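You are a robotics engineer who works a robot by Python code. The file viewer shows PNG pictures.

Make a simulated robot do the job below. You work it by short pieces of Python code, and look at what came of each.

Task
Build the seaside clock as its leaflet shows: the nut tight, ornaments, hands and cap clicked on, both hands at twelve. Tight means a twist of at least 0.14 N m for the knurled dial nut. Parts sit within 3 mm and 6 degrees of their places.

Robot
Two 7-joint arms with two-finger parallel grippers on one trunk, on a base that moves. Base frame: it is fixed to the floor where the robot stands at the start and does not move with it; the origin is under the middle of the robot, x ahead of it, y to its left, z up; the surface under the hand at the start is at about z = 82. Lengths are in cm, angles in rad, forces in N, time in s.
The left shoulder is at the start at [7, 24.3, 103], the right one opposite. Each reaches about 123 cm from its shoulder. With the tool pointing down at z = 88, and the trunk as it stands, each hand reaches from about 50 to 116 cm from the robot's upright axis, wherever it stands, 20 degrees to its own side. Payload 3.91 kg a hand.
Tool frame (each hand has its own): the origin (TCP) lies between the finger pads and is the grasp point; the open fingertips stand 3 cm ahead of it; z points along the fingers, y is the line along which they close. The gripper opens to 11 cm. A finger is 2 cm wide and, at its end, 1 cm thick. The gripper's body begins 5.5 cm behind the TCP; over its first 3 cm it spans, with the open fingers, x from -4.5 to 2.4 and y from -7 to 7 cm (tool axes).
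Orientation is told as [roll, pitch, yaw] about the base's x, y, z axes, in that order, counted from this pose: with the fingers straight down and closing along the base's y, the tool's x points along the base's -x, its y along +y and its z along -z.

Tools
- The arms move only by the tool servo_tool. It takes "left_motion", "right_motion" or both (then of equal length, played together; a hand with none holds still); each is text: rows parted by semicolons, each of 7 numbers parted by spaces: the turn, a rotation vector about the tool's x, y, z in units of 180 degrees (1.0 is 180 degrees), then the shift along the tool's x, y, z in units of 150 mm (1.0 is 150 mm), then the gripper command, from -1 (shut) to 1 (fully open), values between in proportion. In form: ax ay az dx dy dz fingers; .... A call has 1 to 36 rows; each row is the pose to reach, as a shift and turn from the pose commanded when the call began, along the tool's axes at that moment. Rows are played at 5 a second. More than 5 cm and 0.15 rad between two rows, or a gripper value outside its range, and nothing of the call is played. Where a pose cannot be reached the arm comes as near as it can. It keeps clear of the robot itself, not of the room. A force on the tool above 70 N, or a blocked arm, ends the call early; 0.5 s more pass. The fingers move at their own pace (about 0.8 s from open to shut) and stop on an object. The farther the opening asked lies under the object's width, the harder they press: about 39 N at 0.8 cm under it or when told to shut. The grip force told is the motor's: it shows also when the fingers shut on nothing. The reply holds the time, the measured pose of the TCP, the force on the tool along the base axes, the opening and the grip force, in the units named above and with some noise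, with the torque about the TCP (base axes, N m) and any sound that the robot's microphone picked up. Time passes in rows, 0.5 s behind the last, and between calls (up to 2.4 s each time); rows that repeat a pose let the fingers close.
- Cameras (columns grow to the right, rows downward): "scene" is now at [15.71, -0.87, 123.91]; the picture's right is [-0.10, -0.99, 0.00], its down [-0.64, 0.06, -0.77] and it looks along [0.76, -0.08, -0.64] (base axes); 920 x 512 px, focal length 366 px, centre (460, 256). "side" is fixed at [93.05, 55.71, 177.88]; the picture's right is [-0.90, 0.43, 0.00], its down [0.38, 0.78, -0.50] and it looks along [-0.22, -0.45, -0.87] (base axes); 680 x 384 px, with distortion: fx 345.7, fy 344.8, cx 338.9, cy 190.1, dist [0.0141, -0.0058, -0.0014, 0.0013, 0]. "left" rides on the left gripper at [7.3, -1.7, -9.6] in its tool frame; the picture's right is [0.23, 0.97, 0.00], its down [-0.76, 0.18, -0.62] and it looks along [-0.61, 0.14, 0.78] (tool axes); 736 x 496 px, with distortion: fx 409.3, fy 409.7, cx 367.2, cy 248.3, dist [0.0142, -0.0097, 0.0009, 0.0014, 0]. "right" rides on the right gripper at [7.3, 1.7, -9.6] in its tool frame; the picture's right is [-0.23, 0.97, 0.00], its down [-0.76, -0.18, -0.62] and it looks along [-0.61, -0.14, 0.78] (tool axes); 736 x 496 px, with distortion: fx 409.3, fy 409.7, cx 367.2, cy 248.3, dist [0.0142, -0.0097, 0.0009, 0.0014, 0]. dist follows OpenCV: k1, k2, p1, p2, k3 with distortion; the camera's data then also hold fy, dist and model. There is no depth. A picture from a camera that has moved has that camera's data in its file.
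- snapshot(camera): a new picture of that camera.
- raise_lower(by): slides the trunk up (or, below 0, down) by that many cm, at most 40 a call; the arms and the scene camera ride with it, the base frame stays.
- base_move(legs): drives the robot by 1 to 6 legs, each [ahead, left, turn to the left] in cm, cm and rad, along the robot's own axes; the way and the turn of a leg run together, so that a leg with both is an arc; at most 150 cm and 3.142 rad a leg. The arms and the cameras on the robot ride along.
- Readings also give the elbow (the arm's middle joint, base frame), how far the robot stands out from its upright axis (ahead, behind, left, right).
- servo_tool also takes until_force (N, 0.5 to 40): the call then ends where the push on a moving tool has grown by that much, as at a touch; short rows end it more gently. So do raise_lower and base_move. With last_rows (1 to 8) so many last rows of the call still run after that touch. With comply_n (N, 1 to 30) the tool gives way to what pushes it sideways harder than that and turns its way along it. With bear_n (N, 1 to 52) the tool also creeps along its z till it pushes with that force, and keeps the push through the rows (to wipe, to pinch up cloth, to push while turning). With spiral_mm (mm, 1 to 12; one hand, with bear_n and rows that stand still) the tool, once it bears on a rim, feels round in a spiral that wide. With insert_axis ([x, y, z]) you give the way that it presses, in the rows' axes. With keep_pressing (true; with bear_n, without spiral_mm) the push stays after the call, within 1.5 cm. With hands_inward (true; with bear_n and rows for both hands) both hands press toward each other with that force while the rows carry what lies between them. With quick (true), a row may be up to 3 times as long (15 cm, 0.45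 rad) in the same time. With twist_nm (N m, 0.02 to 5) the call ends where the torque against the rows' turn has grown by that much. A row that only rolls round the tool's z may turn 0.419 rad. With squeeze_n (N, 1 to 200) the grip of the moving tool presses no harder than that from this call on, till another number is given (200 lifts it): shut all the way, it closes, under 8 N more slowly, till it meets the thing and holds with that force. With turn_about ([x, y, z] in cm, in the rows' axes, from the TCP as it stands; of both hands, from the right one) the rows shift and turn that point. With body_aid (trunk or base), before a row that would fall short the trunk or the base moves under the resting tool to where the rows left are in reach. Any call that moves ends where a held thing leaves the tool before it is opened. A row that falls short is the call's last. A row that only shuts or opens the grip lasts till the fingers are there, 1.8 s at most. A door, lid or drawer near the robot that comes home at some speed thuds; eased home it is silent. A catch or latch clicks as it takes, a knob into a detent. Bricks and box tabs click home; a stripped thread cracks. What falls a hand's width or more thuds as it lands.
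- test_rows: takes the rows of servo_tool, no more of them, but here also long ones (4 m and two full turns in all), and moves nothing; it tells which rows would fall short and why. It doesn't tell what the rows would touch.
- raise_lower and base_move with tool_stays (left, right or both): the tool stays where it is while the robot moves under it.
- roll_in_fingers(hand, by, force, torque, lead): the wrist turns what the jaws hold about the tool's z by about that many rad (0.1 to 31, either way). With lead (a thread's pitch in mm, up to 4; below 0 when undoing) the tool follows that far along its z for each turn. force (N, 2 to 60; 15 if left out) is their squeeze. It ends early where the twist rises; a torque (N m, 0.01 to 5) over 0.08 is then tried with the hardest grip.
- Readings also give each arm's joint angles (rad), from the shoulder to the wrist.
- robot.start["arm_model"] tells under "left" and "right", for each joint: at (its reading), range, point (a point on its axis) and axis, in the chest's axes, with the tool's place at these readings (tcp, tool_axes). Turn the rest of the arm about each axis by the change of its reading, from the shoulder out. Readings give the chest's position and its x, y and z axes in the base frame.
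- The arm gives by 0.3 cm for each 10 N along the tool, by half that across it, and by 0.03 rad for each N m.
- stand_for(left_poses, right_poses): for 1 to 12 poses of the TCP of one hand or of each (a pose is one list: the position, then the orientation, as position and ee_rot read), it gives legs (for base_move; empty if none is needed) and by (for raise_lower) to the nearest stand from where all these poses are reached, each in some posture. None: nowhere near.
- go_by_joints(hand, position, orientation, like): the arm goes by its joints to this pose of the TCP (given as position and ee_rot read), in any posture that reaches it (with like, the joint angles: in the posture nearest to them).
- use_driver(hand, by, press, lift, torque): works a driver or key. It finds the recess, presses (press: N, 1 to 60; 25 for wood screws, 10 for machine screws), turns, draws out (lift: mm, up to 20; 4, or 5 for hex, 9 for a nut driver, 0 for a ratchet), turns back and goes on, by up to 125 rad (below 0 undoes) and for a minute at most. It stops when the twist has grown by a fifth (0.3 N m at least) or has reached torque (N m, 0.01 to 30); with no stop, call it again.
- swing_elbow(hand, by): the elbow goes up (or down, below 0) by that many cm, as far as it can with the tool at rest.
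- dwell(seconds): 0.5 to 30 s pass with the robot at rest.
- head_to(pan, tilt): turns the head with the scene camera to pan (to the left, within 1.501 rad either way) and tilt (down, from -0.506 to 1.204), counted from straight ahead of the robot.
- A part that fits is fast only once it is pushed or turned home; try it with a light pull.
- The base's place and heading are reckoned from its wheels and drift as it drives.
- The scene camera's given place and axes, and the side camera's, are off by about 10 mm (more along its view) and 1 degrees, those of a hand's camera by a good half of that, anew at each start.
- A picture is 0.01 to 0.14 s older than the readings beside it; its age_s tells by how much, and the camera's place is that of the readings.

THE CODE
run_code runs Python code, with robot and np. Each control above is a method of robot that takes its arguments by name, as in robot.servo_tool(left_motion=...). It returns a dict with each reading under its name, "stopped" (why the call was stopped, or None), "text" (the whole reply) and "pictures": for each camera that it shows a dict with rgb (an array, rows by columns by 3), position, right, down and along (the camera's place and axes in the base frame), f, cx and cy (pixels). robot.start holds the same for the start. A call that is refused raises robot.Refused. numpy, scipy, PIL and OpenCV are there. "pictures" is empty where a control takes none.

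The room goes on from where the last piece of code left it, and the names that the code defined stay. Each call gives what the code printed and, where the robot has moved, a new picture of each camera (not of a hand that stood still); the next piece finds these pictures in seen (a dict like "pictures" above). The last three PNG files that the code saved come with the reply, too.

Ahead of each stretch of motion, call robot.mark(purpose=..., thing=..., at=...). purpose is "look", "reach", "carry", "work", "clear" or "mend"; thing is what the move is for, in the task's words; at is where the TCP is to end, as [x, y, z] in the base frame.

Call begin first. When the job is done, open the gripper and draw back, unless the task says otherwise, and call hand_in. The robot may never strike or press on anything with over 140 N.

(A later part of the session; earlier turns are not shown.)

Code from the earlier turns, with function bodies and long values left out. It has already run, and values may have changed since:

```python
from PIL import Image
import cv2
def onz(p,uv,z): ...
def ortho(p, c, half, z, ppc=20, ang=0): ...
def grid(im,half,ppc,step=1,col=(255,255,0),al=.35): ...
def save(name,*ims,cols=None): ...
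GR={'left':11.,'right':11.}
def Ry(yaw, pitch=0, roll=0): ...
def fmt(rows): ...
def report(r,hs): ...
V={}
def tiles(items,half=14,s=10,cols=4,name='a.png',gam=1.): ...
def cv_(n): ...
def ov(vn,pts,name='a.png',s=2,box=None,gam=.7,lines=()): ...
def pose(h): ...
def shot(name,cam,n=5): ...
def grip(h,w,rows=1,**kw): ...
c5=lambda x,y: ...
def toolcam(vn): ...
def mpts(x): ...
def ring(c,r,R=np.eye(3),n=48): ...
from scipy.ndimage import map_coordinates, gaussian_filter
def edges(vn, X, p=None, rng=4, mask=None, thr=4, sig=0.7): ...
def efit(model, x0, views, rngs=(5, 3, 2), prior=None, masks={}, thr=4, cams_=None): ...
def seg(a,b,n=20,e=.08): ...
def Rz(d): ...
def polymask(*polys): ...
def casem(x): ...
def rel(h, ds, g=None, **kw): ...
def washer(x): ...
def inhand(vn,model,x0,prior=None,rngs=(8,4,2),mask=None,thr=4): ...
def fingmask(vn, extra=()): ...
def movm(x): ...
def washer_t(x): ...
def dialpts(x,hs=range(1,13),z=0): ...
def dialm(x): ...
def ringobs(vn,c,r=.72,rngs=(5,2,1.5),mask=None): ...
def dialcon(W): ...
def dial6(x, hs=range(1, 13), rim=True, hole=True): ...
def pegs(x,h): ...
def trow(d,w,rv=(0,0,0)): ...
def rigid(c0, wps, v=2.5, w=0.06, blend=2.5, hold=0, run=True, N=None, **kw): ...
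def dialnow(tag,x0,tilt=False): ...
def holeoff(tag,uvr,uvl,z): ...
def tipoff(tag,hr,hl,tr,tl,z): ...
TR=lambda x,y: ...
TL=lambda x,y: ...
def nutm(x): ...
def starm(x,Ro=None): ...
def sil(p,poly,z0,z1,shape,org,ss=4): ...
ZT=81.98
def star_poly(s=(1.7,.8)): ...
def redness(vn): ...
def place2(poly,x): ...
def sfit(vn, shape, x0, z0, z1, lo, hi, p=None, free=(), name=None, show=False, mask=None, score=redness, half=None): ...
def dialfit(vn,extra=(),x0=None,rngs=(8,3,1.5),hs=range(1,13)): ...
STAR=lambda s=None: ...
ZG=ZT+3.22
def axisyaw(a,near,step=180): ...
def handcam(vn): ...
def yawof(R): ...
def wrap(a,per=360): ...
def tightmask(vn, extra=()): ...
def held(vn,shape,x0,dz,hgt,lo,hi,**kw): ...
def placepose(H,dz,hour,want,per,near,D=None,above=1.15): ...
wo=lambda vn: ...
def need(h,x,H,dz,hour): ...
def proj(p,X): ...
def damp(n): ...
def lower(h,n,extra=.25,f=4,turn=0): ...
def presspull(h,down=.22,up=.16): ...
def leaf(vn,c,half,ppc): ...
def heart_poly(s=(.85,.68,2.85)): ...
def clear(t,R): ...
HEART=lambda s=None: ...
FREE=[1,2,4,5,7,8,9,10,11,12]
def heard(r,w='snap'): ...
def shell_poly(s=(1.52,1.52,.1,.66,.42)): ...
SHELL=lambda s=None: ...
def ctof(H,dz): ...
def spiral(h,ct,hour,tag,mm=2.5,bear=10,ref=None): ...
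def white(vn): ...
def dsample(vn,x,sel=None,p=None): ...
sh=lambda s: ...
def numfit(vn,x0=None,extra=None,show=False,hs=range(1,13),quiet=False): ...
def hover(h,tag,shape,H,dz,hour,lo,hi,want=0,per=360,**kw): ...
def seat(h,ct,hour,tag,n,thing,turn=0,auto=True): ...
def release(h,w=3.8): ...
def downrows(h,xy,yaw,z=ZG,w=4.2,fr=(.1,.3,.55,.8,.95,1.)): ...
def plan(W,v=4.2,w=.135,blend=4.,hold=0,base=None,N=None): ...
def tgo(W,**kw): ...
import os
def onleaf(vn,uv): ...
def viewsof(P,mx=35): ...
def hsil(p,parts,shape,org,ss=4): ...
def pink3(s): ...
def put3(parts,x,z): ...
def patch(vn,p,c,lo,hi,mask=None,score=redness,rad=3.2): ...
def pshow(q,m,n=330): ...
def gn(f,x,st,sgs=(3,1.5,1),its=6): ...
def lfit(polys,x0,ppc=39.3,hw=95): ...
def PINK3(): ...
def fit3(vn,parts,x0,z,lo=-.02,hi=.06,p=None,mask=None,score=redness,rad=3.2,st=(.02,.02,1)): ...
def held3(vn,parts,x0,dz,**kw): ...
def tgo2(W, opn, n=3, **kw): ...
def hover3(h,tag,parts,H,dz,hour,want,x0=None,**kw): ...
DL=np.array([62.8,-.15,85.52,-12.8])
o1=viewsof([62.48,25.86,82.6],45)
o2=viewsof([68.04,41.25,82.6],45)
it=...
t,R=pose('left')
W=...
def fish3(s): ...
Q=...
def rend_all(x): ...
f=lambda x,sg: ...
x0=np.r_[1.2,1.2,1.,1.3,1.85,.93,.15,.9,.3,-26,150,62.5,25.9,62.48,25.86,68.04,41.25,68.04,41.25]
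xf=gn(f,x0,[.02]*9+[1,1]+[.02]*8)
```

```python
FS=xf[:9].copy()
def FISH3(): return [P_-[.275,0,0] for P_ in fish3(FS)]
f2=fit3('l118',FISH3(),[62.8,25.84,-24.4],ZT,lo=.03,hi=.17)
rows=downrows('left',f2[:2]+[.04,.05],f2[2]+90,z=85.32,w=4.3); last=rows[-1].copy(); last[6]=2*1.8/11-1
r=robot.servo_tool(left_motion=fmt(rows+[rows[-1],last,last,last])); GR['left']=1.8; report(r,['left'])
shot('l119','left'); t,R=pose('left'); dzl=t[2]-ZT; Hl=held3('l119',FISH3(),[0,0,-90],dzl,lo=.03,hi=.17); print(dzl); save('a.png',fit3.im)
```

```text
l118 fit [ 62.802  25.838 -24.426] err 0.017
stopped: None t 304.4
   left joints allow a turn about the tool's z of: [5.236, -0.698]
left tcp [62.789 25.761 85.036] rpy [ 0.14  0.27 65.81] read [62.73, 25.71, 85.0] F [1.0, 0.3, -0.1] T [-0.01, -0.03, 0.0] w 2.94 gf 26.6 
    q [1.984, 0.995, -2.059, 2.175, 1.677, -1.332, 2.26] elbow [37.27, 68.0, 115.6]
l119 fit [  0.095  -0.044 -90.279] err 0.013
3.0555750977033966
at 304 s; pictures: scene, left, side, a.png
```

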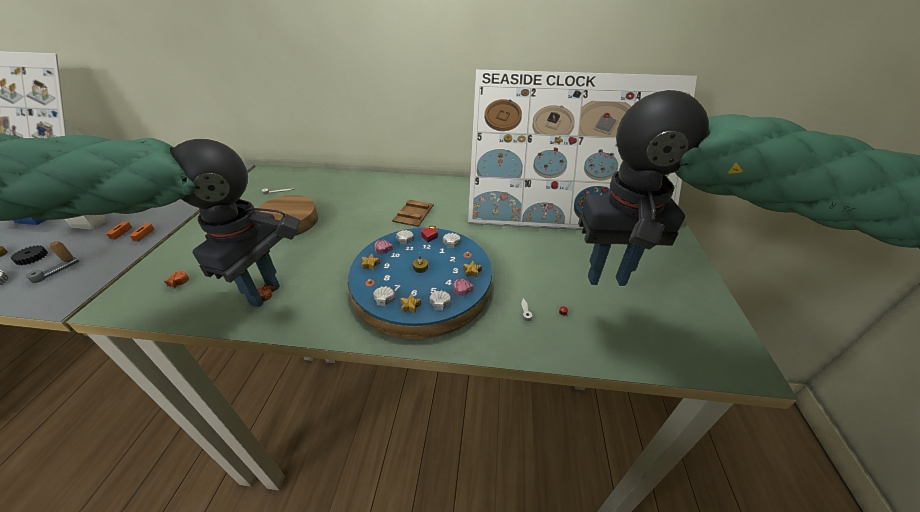

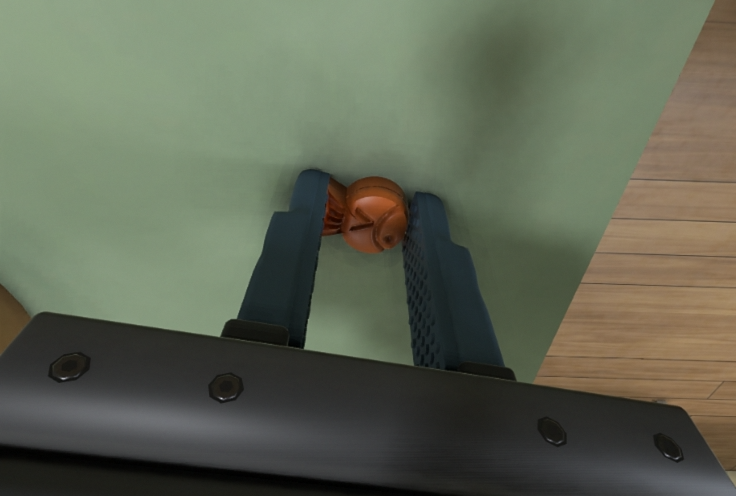

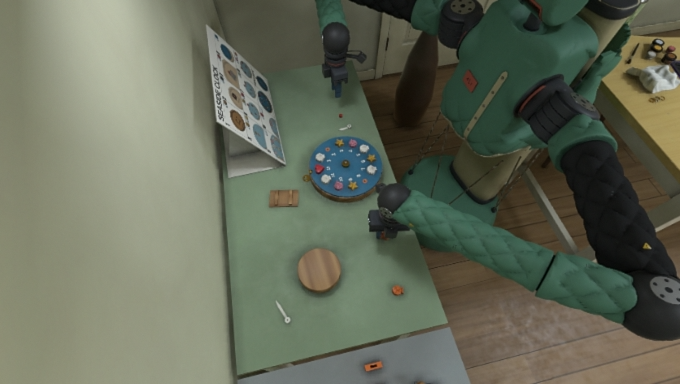

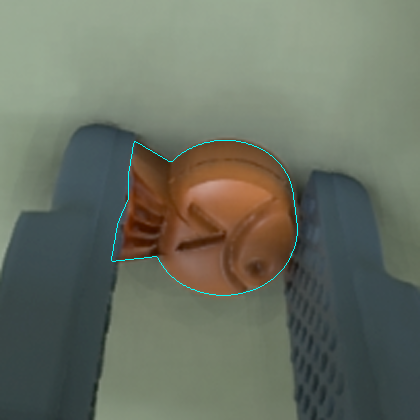

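```python
pp,yw=placepose(Hl,dzl,2,-90,360,-12,D=DL,above=1.3); t,R=pose('left'); print(pp,yw)
robot.mark(purpose='carry',thing='fish',at=list(pp))
r=tgo({'left':[(t+[0,-.5,5],Ry(62),None),((65,8,93.3),Ry(22),None),(pp+[0,1.5,3.0],Ry(yw+3),None),(pp+[0,0,1.2],Ry(yw),None),(pp,Ry(yw),None)]},blend=3.,v=3.8)
H2,x,n,tn=hover3('left','120',FISH3(),Hl,dzl,2,-90,lo=-.05,hi=.15); save('a.png',hover3.im)
```

```text
[65.359 -8.271 89.876] -11.821277611730125
13 rows: every row is in reach
stopped: None t 307.5
   left joints allow a turn about the tool's z of: [4.189, -2.269]
left tcp [65.385 -8.517 89.646] rpy [  0.19   0.01 -11.55] read [65.35, -8.54, 89.6] F [-0.1, 0.2, -0.7] T [-0.03, -0.01, 0.01] w 2.94 gf 26.8 
    q [1.873, 0.363, -1.817, 1.911, 1.787, -1.353, 1.288] elbow [57.02, 40.0, 119.28]
l120 fit [  0.04   -0.031 -88.966] err 0.11
l120 num [ 62.726  -0.166  85.491 -12.057] [2, 10, 11, 12] rms px 0.04
need [-0.095  0.221 -1.099] turn -0.22440292587594968
at 307 s; pictures: scene, left, side, a.png
```

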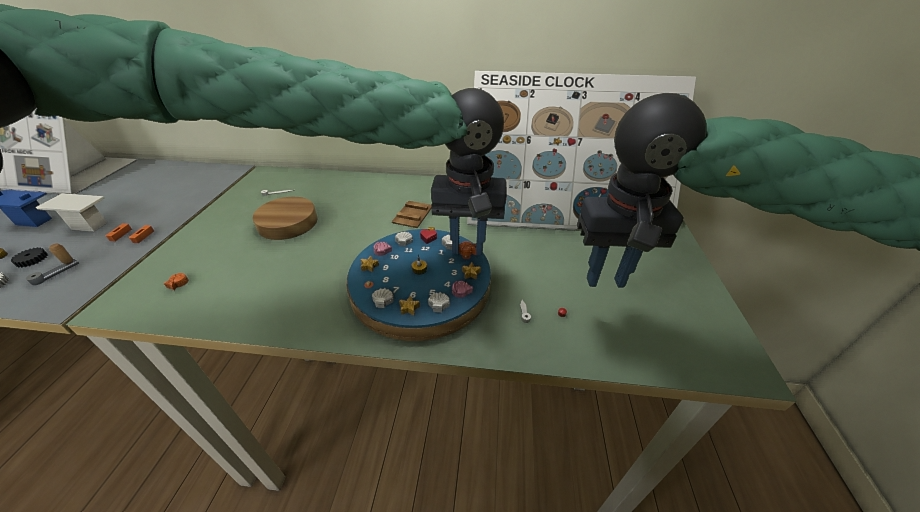

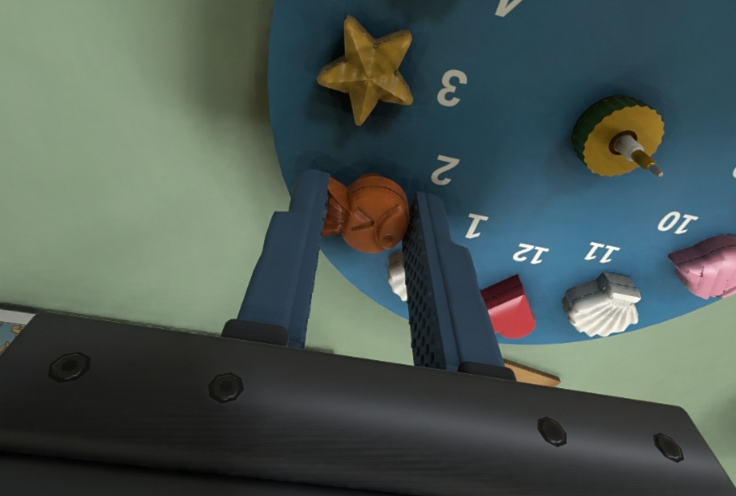

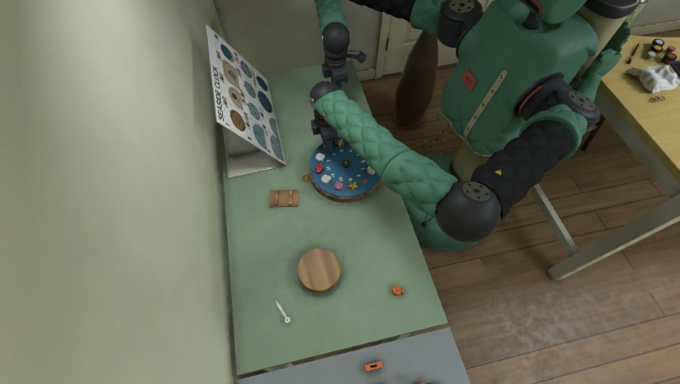

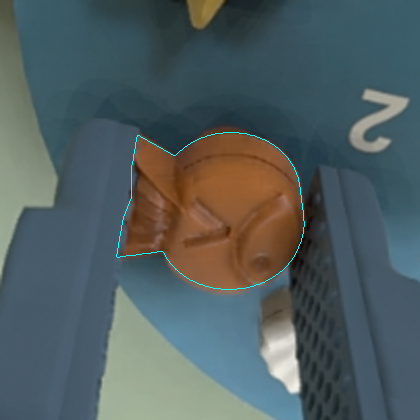

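```python
ctl=ctof(Hl,dzl); seat.x=x
ok,n,x=seat('left',ctl,2,'121',n+[-.03,.02,0],'fish',turn=0); print(ok)
```

```text
stopped: None t 309.2
   left joints allow a turn about the tool's z of: [4.189, -1.745] | heard: snap
left tcp [65.343 -8.255 88.528] rpy [  0.    -0.03 -11.78] read [65.25, -8.24, 88.54] F [1.3, -2.6, 3.8] T [0.04, 0.05, -0.04] w 2.94 gf 26.6 
    q [1.868, 0.368, -1.833, 1.918, 1.775, -1.335, 1.286] elbow [56.73, 40.24, 118.74]
l121a num [ 62.849  -0.119  85.519 -12.799] [10, 11, 12] rms px 0.02
need [-0.036 -0.016  0.047]
True
at 309 s; pictures: scene, left, side
```

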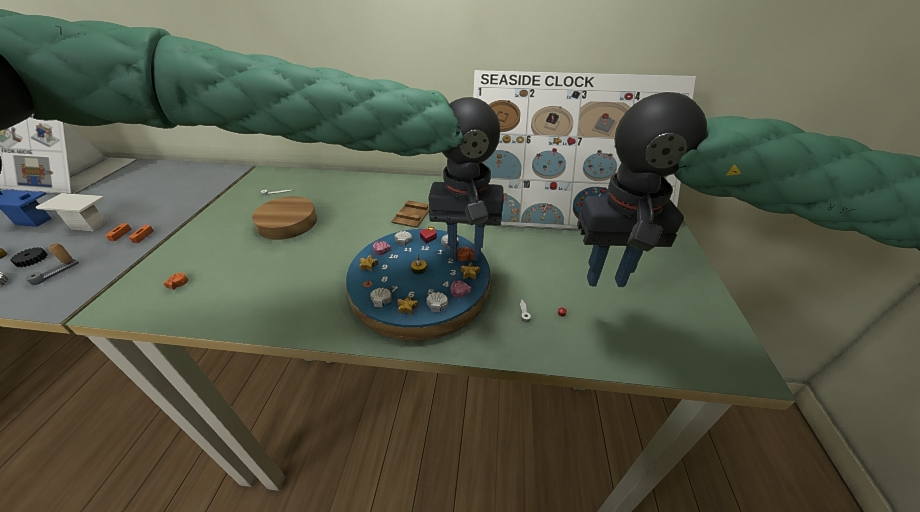

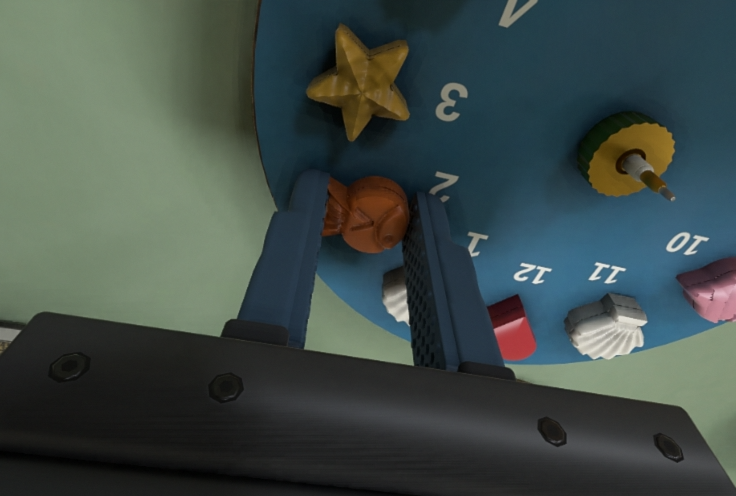

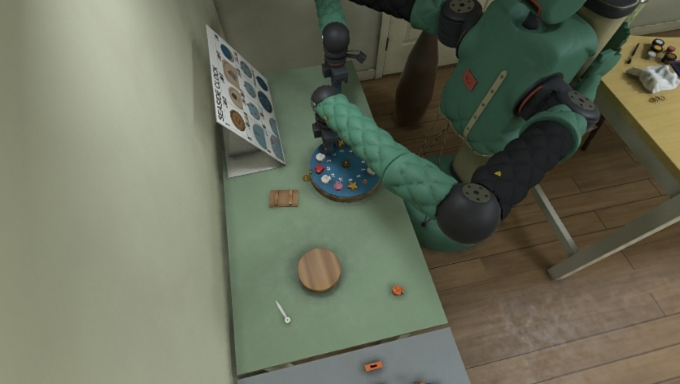

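```python
FREE.remove(2)
def handcurves(s,x,z):
    # s: hub r, hub h, hole r, blade top z, root half width, widest half width, its place, length
    r,h,rh,zb,w0,w1,l1,L=s; R=Rz(x[2]); o=np.array([x[0],x[1],z]); T=lambda P_:np.array(P_,float)@R.T+o
    cs=[T(ring([0,0,h],r,n=40)),T(ring([0,0,h],rh,n=24))]
    for sg in (1,-1): cs+=[T(seg([1.6,sg*(w0+(w1-w0)*(1.6-.7)/(l1-.7)),zb],[l1,sg*w1,zb],14)),T(seg([l1,sg*w1,zb],[L,0,zb],12,.15))]
    return cs
def hubbottom(s,x,z,p):
    d=p['position'][:2]-x[:2]; a=np.arctan2(d[1],d[0])+np.linspace(-1.1,1.1,22); a=a[np.abs(wrap(np.degrees(a)-x[2]))>45]
    return np.c_[x[0]+s[0]*np.cos(a),x[1]+s[0]*np.sin(a),np.full(len(a),z)]
vs=['r115','r46','l108']; X0_=np.array([53.28,-16.2,-5.5])
def mod(x): return {v:handcurves(x[:8],np.r_[x[9+2*i:11+2*i],x[8]],ZT)+[hubbottom(x[:8],np.r_[x[9+2*i:11+2*i],X0_[2]] if 0 else np.r_[X0_[:2],X0_[2]],ZT,cv_(v))*[1,1,1]+np.r_[x[9+2*i:11+2*i]-X0_[:2],0]] for i,v in enumerate(vs)}
print(onz(cv_('r115'),(624,23),ZT+.8),onz(cv_('r115'),(608,118),ZT+.15))
st=[onz(cv_('r115'),(624,23),ZT+.8)[:2],onz(cv_('r46'),(79.5,154.3),ZT+.8)[:2],onz(cv_('l108'),(109,300.5),ZT+.8)[:2]]; print(st)
xh=efit(mod,np.r_[.71,.8,.29,.15,.35,.51,2.9,4.2,-5.5,np.ravel(st)],vs,rngs=(4,2,1.5)); print(xh,efit.info)
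m=mod(xh); ims_=[]
for v in vs:
    u=proj(cv_(v),[55,-16.3,82.3])[0]; ov(v,[],'c.png',s=4,lines=m[v],box=(max(u[0]-65,0),max(u[1]-65,0),max(u[0]-65,0)+130,max(u[1]-65,0)+130)); ims_.append(cv2.resize(np.array(Image.open('c.png')),(520,520)))
os.remove('c.png'); save('a.png',*ims_)
```

```text
[ 53.307 -16.295  82.78 ] [ 57.491 -16.702  82.13 ]
[array([ 53.307, -16.295]), array([ 53.198, -16.383]), array([ 53.259, -16.279])]
[  0.707   0.792   0.277   0.178   0.33    0.508   2.948   4.248  -5.642  53.294 -16.316  53.204 -16.399  53.254 -16.312] (379, np.float64(0.0825667673740181))
at 309 s; pictures: a.png
```

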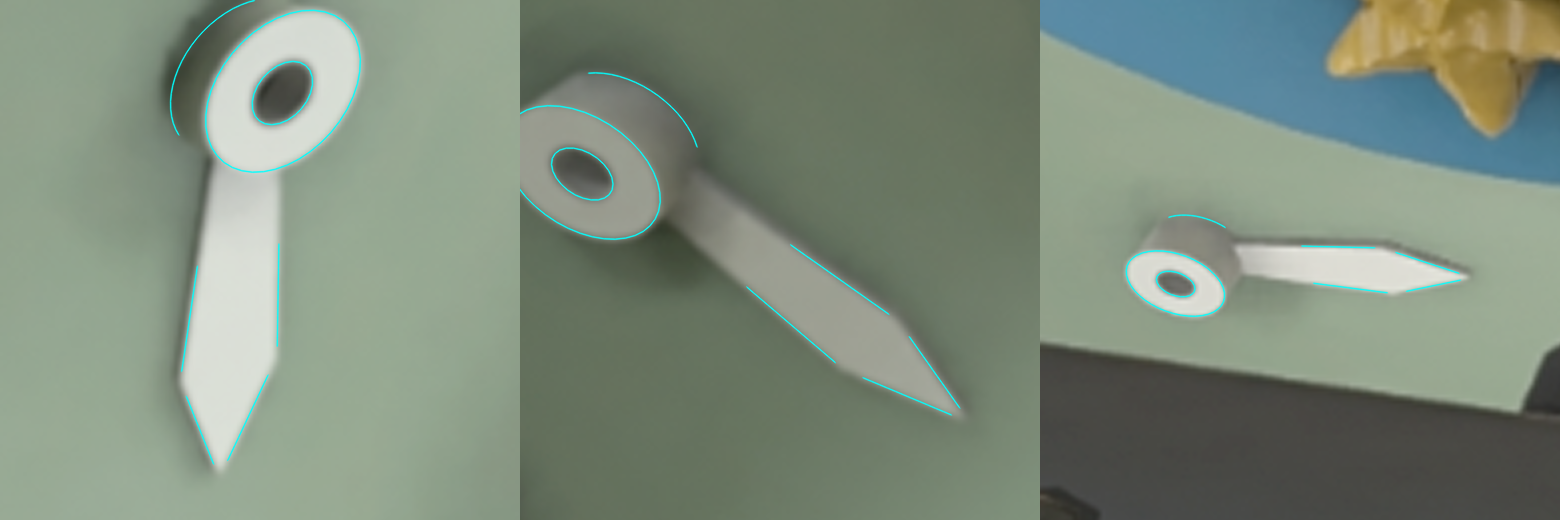

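```python
HS=np.array([.70,.8,.285,.17,.33,.508,2.95,4.25])
def tgo2(W,opn,n=3,ease=0,**kw):
    old=dict(GR); GR.update(opn); m,g=plan(W,**kw)
    for h in W: m[h+'_motion']=fmt([trow([0,0,-ease if h in opn else 0],GR[h])]*n)+'; '+m[h+'_motion']
    GR.update(old); tx=robot.test_rows(**m)['text']; print(len(list(m.values())[0].split(';')),'rows:',tx)
    if 'every row is in reach' not in tx: raise RuntimeError('not in reach')
    r=robot.servo_tool(**m); GR.update(g); report(r,W); return r
t,R=pose('left'); tr,_=pose('right'); robot.mark(purpose='reach',thing='fish',at=[67.86,41.46,ZG])
W={'left':[(t+[0,0,4.6],None,3.7),((66.3,8,93.2),Ry(-42),4.0),((67.7,39.5,91.8),Ry(-114),4.3),((67.86,41.46,89.6),Ry(-118),4.3),((67.86,41.46,87.9),Ry(-118),4.3)],
   'right':[((53.28,-18,91),Ry(-6),2.8),((53.29,-16.32,89),Ry(-5.6),2.8),((53.29,-16.32,87.4),Ry(-5.6),2.8)]}
r=tgo2(W,{'left':3.7},ease=.1,blend=3.,v=3.9)
shot('l122','left'); f1=fit3('l122',FISH3(),[67.86,41.46,152.2],ZT,lo=.03,hi=.17); save('a.png',fit3.im)
shot('r122','right')
def handfit(vn,s,x0,z,p=None,mask=None,rngs=(8,3,1.5),freez=False,name='b.png'):
    p=p or cv_(vn); mk={vn:mask or fingmask(vn)}
    mod=lambda x:handcurves(s,x,x[3] if freez else z)
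    x=efit(mod,np.r_[x0[:3],z] if freez else x0[:3],[vn],rngs=rngs,masks=mk,cams_={vn:p}); print(vn,'hand',x,efit.info)
    im=cv2.resize((255*(V[vn]['rgb']/255.)**.7).astype(np.uint8),None,fx=4,fy=4,interpolation=cv2.INTER_CUBIC)
    for l in mod(x): cv2.polylines(im,[np.round(((proj(p,l)+.5)*4-.5)*16).astype(np.int32)],False,(0,255,255),1,cv2.LINE_AA,4)
    u=((proj(p,np.vstack(mod(x))))*4); c=((u.min(0)+u.max(0))/2).astype(int); hw=int(max(np.ptp(u,axis=0).max()/2+80,250))
    Image.fromarray(im[max(c[1]-hw,0):c[1]+hw,max(c[0]-hw,0):c[0]+hw]).save(name); return x
hh=handfit('r122',HS,[53.29,-16.32,-5.6],ZT)
```

```text
21 rows: every row is in reach
stopped: None t 314.5
   left joints allow a turn about the tool's z of: [1.571, -4.189] | right joints allow a turn about the tool's z of: [4.538, -1.396]
left tcp [68.09  41.407 88.086] rpy [  -0.03   -0.11 -117.88] read [68.1, 41.39, 88.12] F [-0.4, 0.0, -0.1] T [0.0, 0.03, 0.02] w 4.35 gf 0.0 
    q [1.834, 1.208, -1.824, 1.997, 1.649, -1.522, -1.283] elbow [29.08, 73.38, 109.83]
right tcp [ 53.36  -16.266  87.426] rpy [-0.32  0.16 -5.9 ] read [53.31, -16.23, 87.43] F [0.1, -0.5, 0.2] T [-0.01, 0.02, 0.01] w 2.83 gf 0.1 
    q [1.381, 0.908, -1.304, 2.367, -1.576, 1.738, -1.595] elbow [42.55, -64.58, 98.78]
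l122 fit [ 67.83   41.452 153.22 ] err 0.021
r122 hand [ 53.286 -16.386  -5.689] (114, np.float64(0.09401528195512276))
at 315 s; pictures: scene, right, left, side, a.png, b.png
```

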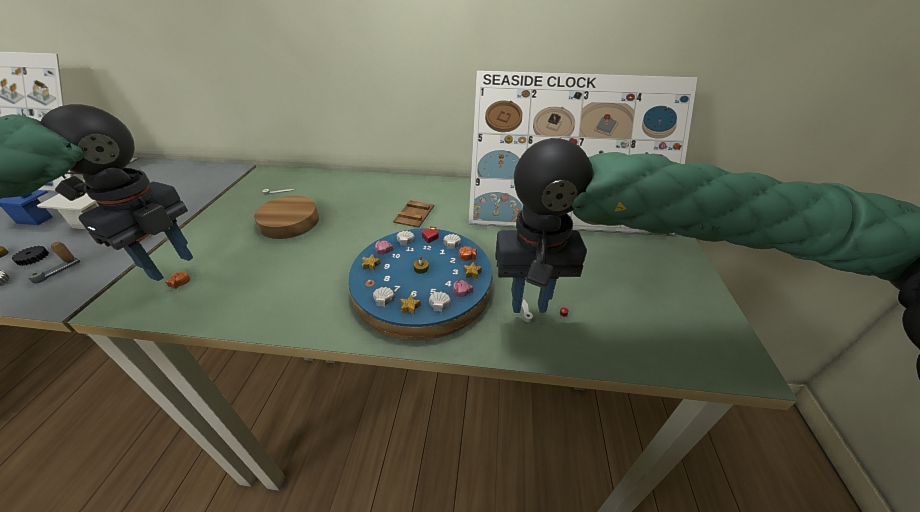

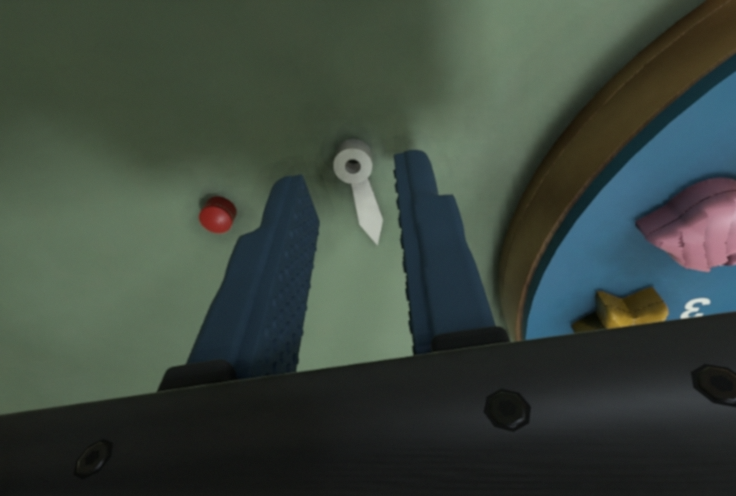

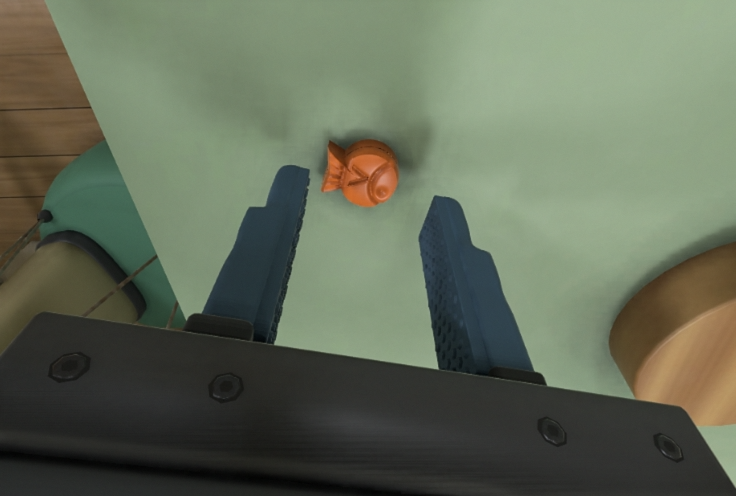

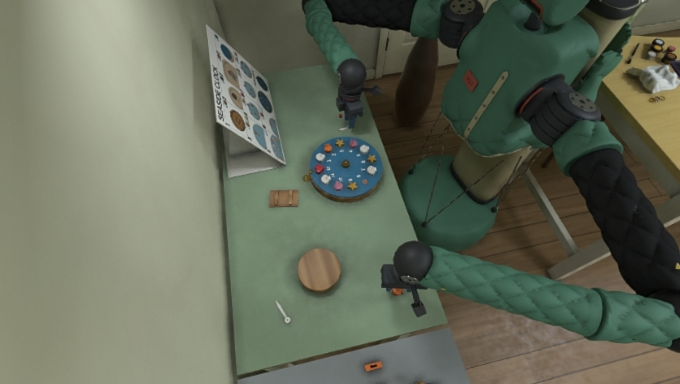

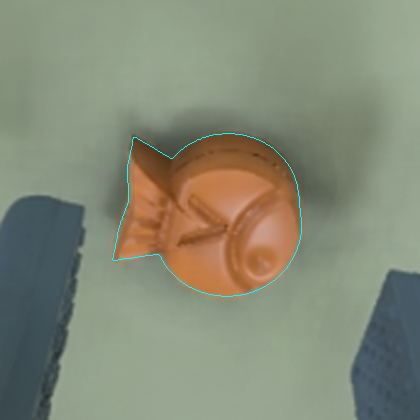

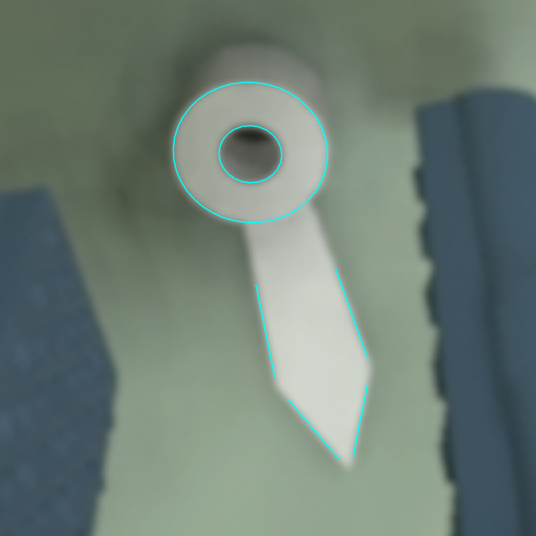

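```python
L=downrows('left',f1[:2]+[.12,-.02],f1[2]+90-360,z=85.38,w=4.3); la=L[-1].copy(); la[6]=2*1.8/11-1
Rr=downrows('right',hh[:2]+[.02,.02],hh[2],z=85.17,w=2.8); lb=Rr[-1].copy(); lb[6]=2*.4/11-1
r=robot.servo_tool(left_motion=fmt(L+[L[-1]]+[la]*4),right_motion=fmt(Rr+[Rr[-1]]+[lb]*4)); GR['left']=1.8; GR['right']=.4; report(r,['left','right'])
shot('l123','left'); t,R=pose('left'); dzl=t[2]-ZT; Hl=held3('l123',FISH3(),[0,0,-90],dzl,lo=.03,hi=.17); print(dzl); save('a.png',fit3.im)
shot('r123','right'); t,R=pose('right'); dzr=t[2]-ZT; print(dzr); Hr=handfit('r123',HS,[0,0,0],-dzr,p=handcam('r123'),mask=tightmask('r123'))
```

```text
stopped: None t 317.6
   left joints allow a turn about the tool's z of: [1.745, -4.189] | right joints allow a turn about the tool's z of: [4.538, -1.396]
left tcp [67.817 41.542 84.964] rpy [   0.16    0.19 -117.17] read [67.77, 41.52, 84.97] F [0.3, -0.1, 0.1] T [0.0, 0.02, -0.02] w 2.93 gf 26.1 
    q [1.796, 1.215, -1.843, 2.005, 1.604, -1.477, -1.265] elbow [28.8, 73.8, 108.97]
right tcp [ 53.154 -16.424  85.081] rpy [ 0.16 -0.03 -5.27] read [53.16, -16.36, 85.08] F [-0.4, -0.1, 1.1] T [0.0, -0.03, 0.0] w 1.29 gf 27.2 
    q [1.339, 0.92, -1.325, 2.372, -1.634, 1.709, -1.618] elbow [42.1, -65.01, 97.92]
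l123 fit [  0.095  -0.041 -90.016] err 0.013
2.9841284687754666
3.1006903878489567
r123 hand [-0.05   0.002  0.66 ] (41, np.float64(0.17766065303033998))
at 318 s; pictures: scene, right, left, side, a.png, b.png
```

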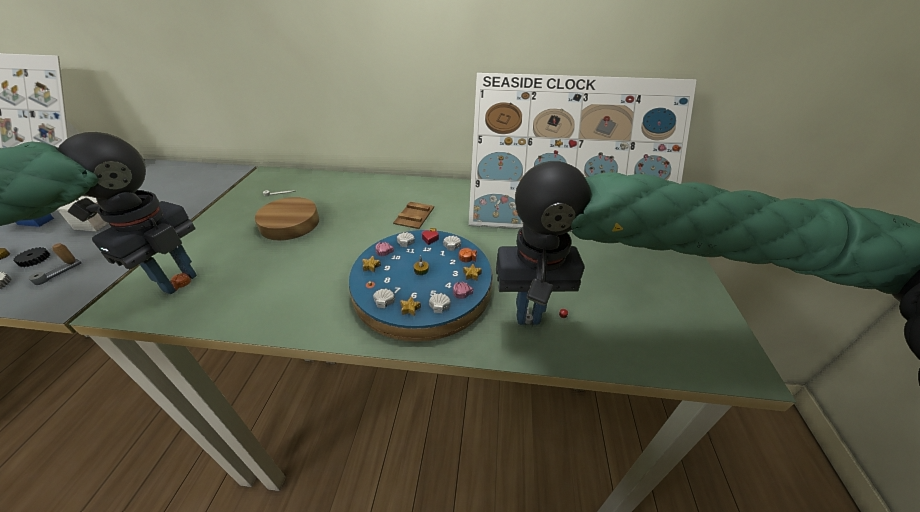

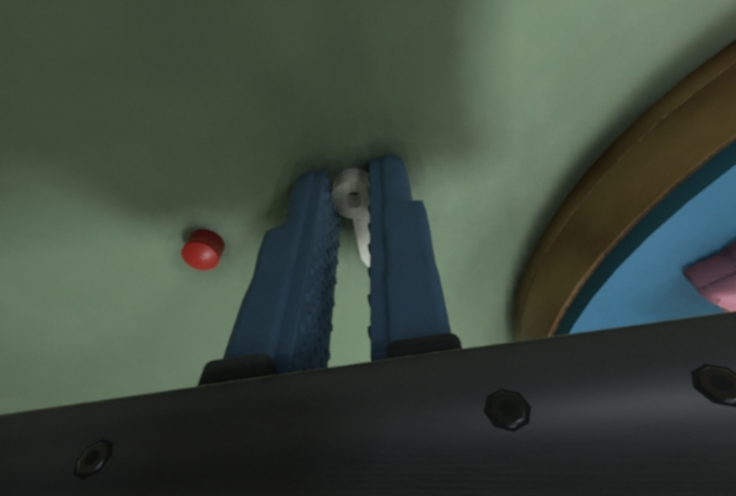

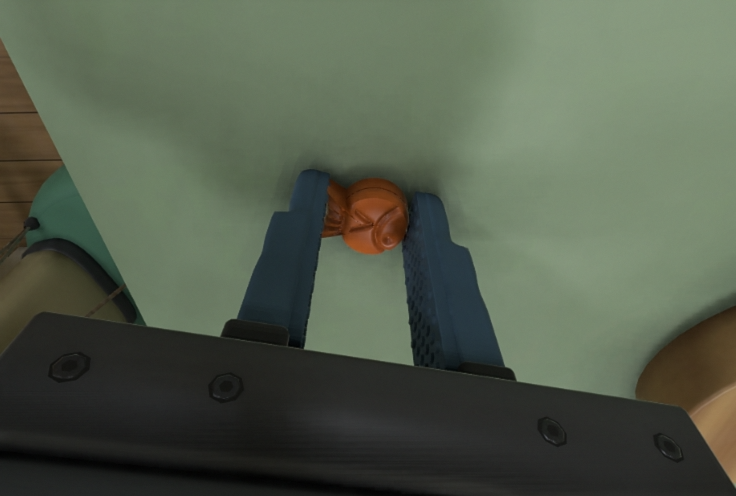

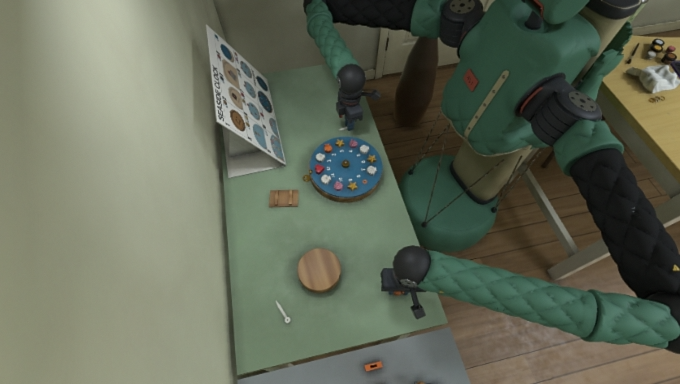

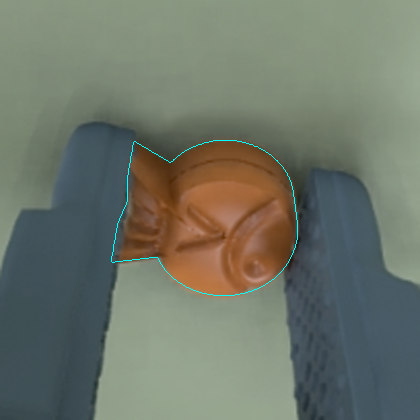

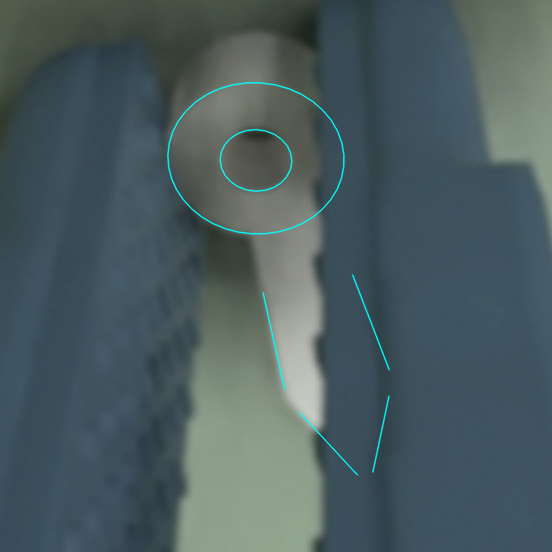

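```python
DL=np.array([62.8,-.13,85.52,-12.4]); dzl=3.02; Hl=held3('l123',FISH3(),Hl,dzl,lo=.03,hi=.17)
pp,yw=placepose(Hl,dzl,8,-90,360,-12,D=DL,above=1.3); t,R=pose('left'); print(pp,yw)
robot.mark(purpose='carry',thing='fish',at=list(pp))
r=tgo({'left':[(t+[0,-.5,5],Ry(-112),None),((63.5,23,92),Ry(-58),None),(pp+[.2,1.5,2.4],Ry(yw-4),None),(pp+[0,0,1.2],Ry(yw),None),(pp,Ry(yw),None)]},blend=3.,v=3.8)
H2,x,n,tn=hover3('left','124',FISH3(),Hl,dzl,8,-90,lo=-.05,hi=.15); save('a.png',hover3.im)
```

```text
l123 fit [  0.117  -0.035 -89.976] err 0.015
[60.093  8.127 89.84 ] -12.423503094923774
17 rows: every row is in reach
stopped: None t 322.2
   left joints allow a turn about the tool's z of: [4.189, -1.745]
left tcp [60.182  8.158 89.904] rpy [  0.2    0.16 -12.53] read [60.13, 8.11, 90.02] F [0.0, -0.7, -0.7] T [0.01, 0.01, -0.04] w 2.93 gf 26.4 
    q [1.895, 0.7, -1.831, 2.18, 1.74, -1.395, 1.215] elbow [48.68, 56.43, 117.9]
l124 fit [  0.088  -0.049 -88.439] err 0.618
l124 num [ 62.885  -0.051  85.518 -12.893] [2, 4, 5, 6, 7] rms px 0.05
need [ 0.072  0.057 -1.366] turn -0.3829554384782341
at 322 s; pictures: scene, left, side, a.png
```

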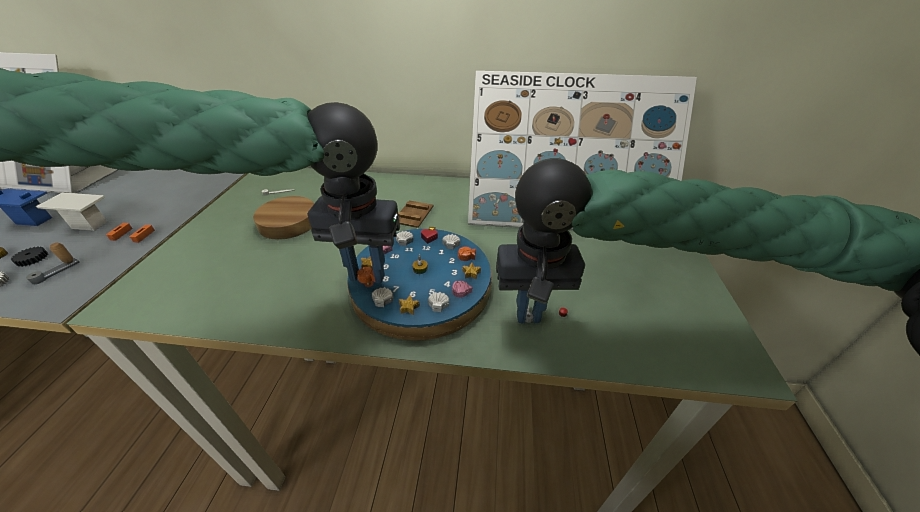

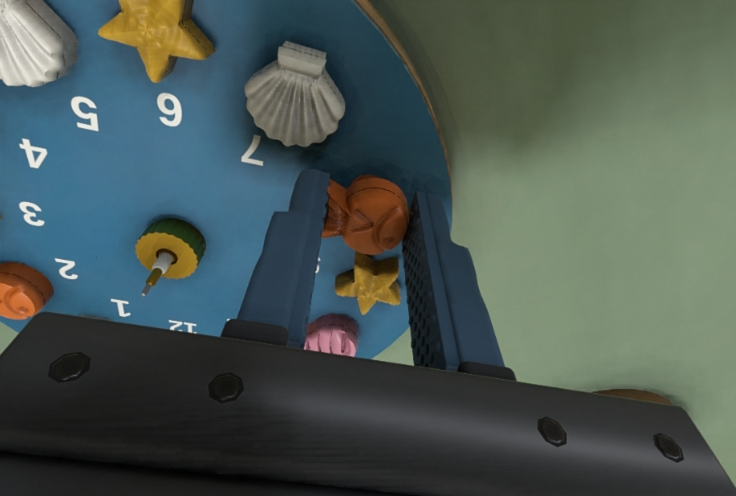

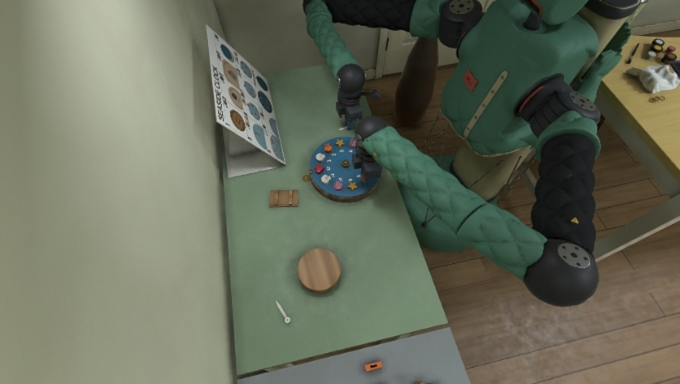

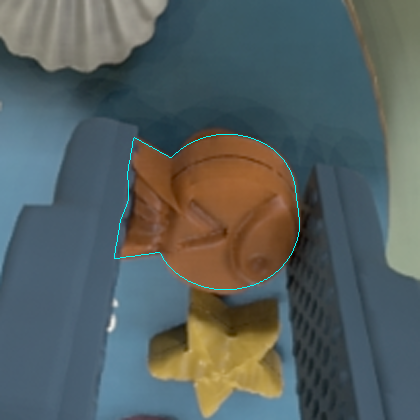

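```python
ctl=ctof(Hl,dzl); seat.x=x
ok,n,x=seat('left',ctl,8,'125',np.array([.19,.14,n[2]]),'fish',turn=0); print(ok)
```

```text
stopped: stopped in row 8 (left hand): the force on the tool changed by as much as was asked; the commanded pose now lies on the row's line, as far along as the tool got t 324.6
   left joints allow a turn about the tool's z of: [4.189, -1.745] | stopped in row 8 (left hand): the force on the tool changed by as much as was asked; the commanded pose now lies on the row's line, as far along as the tool got
left tcp [60.311  8.211 88.533] rpy [  0.13   0.15 -12.46] read [60.32, 8.18, 88.53] F [-0.7, 0.7, 1.0] T [0.0, -0.02, -0.02] w 2.93 gf 26.2 
    q [1.874, 0.7, -1.84, 2.178, 1.717, -1.386, 1.216] elbow [48.7, 56.08, 116.93]
l125a num [ 62.925  -0.122  85.521 -13.002] [5, 6, 7] rms px 0.04
need [-0.001 -0.059  0.008]
stopped: None t 341.5
   left joints allow a turn about the tool's z of: [4.189, -1.745] | the left tool went since the first touch: [0.35, -0.01, 0.01]
left tcp [60.65   8.222 88.495] rpy [  0.27   0.11 -12.66] read [60.66, 8.12, 88.51] F [-0.2, 8.5, 8.3] T [0.07, 0.07, -0.13] w 2.93 gf 26.7 
    q [1.831, 0.705, -1.791, 2.171, 1.698, -1.424, 1.215] elbow [49.29, 56.49, 115.1]
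l125b num [ 63.011  -0.09   85.491 -14.736] [2, 5, 6, 7] rms px 0.03
need [-0.007  0.029  0.016]
False
at 342 s; pictures: scene, left, side
```

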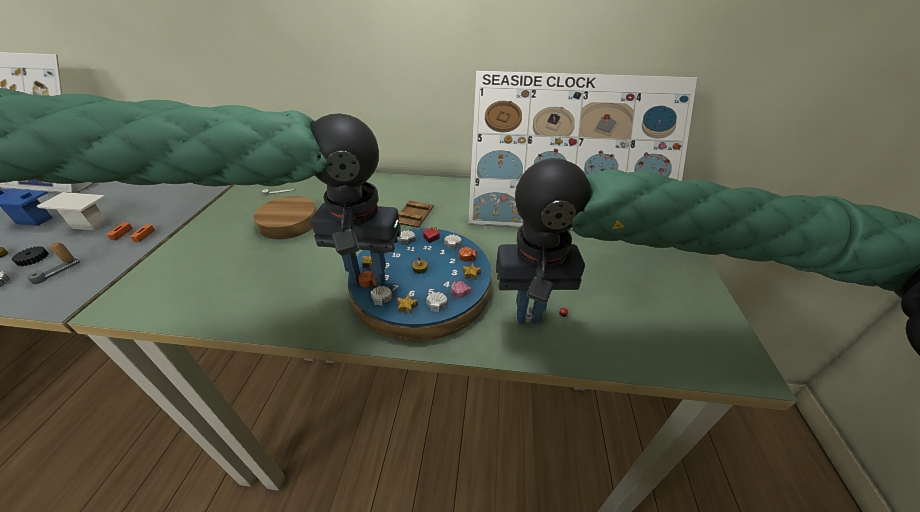

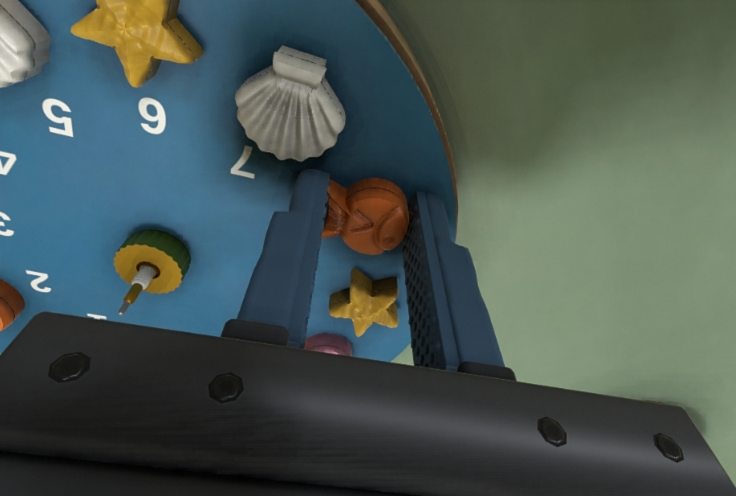

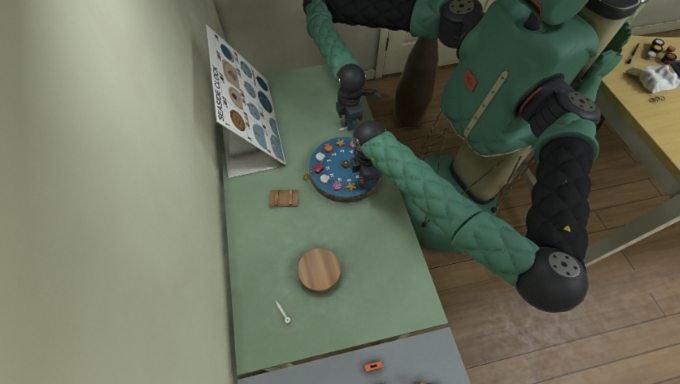

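```python
t,R=pose('left'); robot.mark(purpose='mend',thing='fish',at=list(t+[0,0,.35]))
d1=R.T@[0,.12,.27]; d2=R.T@[0,.12,.60]; rv=(0,0,np.radians(2.0))
rows=[trow(d1,1.8),trow(d1,1.8,rv)]+[trow(d1,3.5,rv)]*3+[trow(d2,3.5,rv)]*2+[trow(d2,1.8,rv)]*3
r=robot.servo_tool(left_motion=fmt(rows)); report(r,['left'])
shot('l126','left'); x=numfit('l126',x0=x); t,R=pose('left'); dz2=t[2]-x[2]; print(dz2); H2=held3('l126',FISH3(),Hl,dz2,lo=-.05,hi=.15); save('a.png',fit3.im); print(pegs(x,8)-(t+R@ctof(H2,dz2)), yawof(R)+H2[2]+90-x[3])
```

```text
stopped: None t 344.3
   left joints allow a turn about the tool's z of: [4.189, -1.745]
left tcp [60.556  8.129 88.904] rpy [  0.1    0.1  -14.19] read [60.52, 8.13, 88.86] F [-0.2, 0.5, 1.3] T [0.02, -0.02, 0.02] w 2.93 gf 26.2 
    q [1.831, 0.707, -1.782, 2.171, 1.703, -1.428, 1.185] elbow [49.14, 56.51, 115.0]
l126 num [ 62.922  -0.187  85.593 -14.364] [2, 5, 6, 7] rms px 0.07
3.31060736994921
l126 fit [  0.091  -0.006 -90.286] err 0.692
[-0.036 -0.013  0.   ] -0.11117355676467078
at 344 s; pictures: scene, left, side, a.png
```

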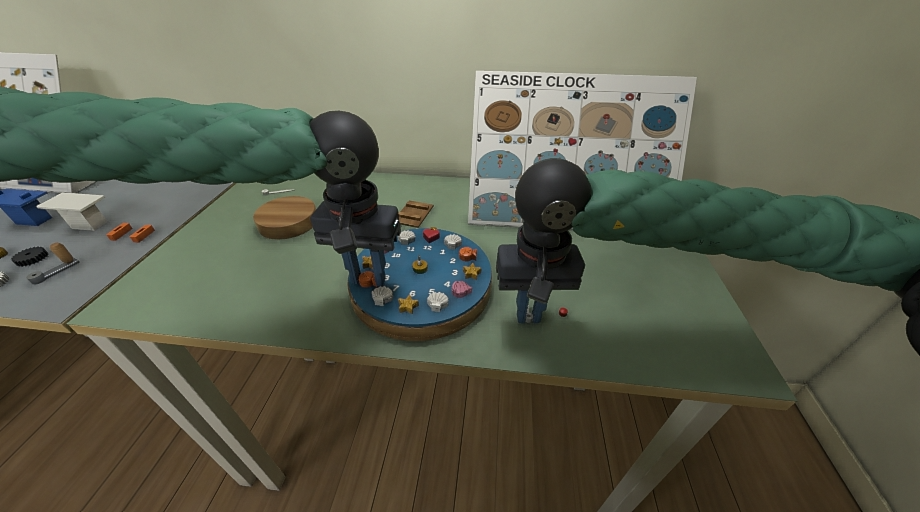

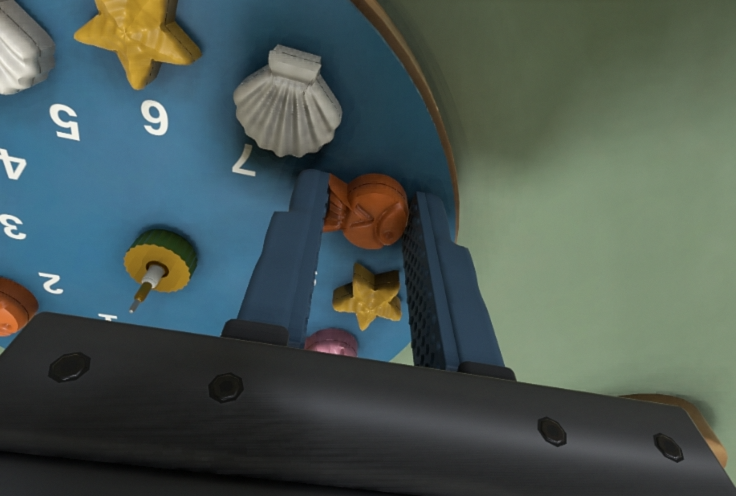

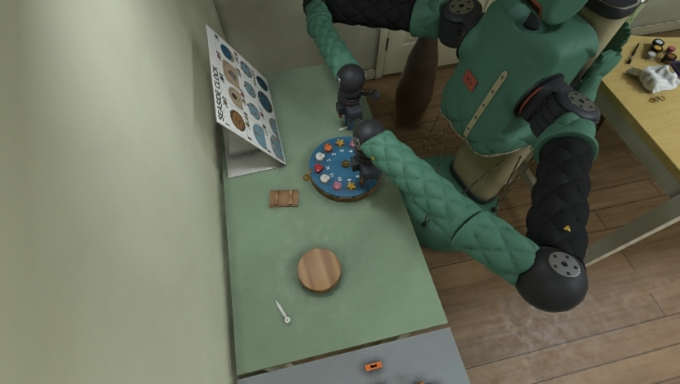

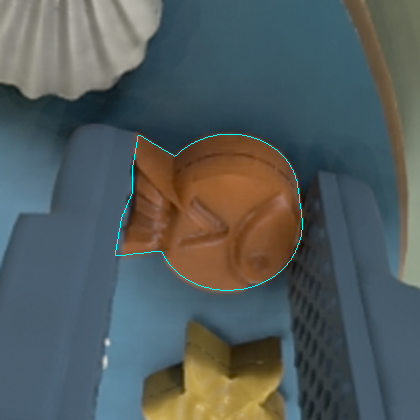

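```python
t,R=pose('left'); robot.mark(purpose='work',thing='fish',at=list(t+[0,0,-.1]))
r=robot.servo_tool(left_motion=fmt([trow([0,0,z],1.8) for z in (.1,.2,.3,.38,.38)]),until_force=9); report(r,['left']); print(heard(r))
```

```text
stopped: None t 345.5
   left joints allow a turn about the tool's z of: [4.189, -1.745] | heard: snap
left tcp [60.594  8.106 88.729] rpy [  0.31   0.03 -14.17] read [60.53, 8.12, 88.73] F [-0.7, 1.2, 9.6] T [0.12, 0.01, 0.01] w 2.93 gf 26.5 
    q [1.829, 0.705, -1.784, 2.171, 1.7, -1.429, 1.187] elbow [49.31, 56.26, 114.88]
True
at 346 s; pictures: scene, side
```

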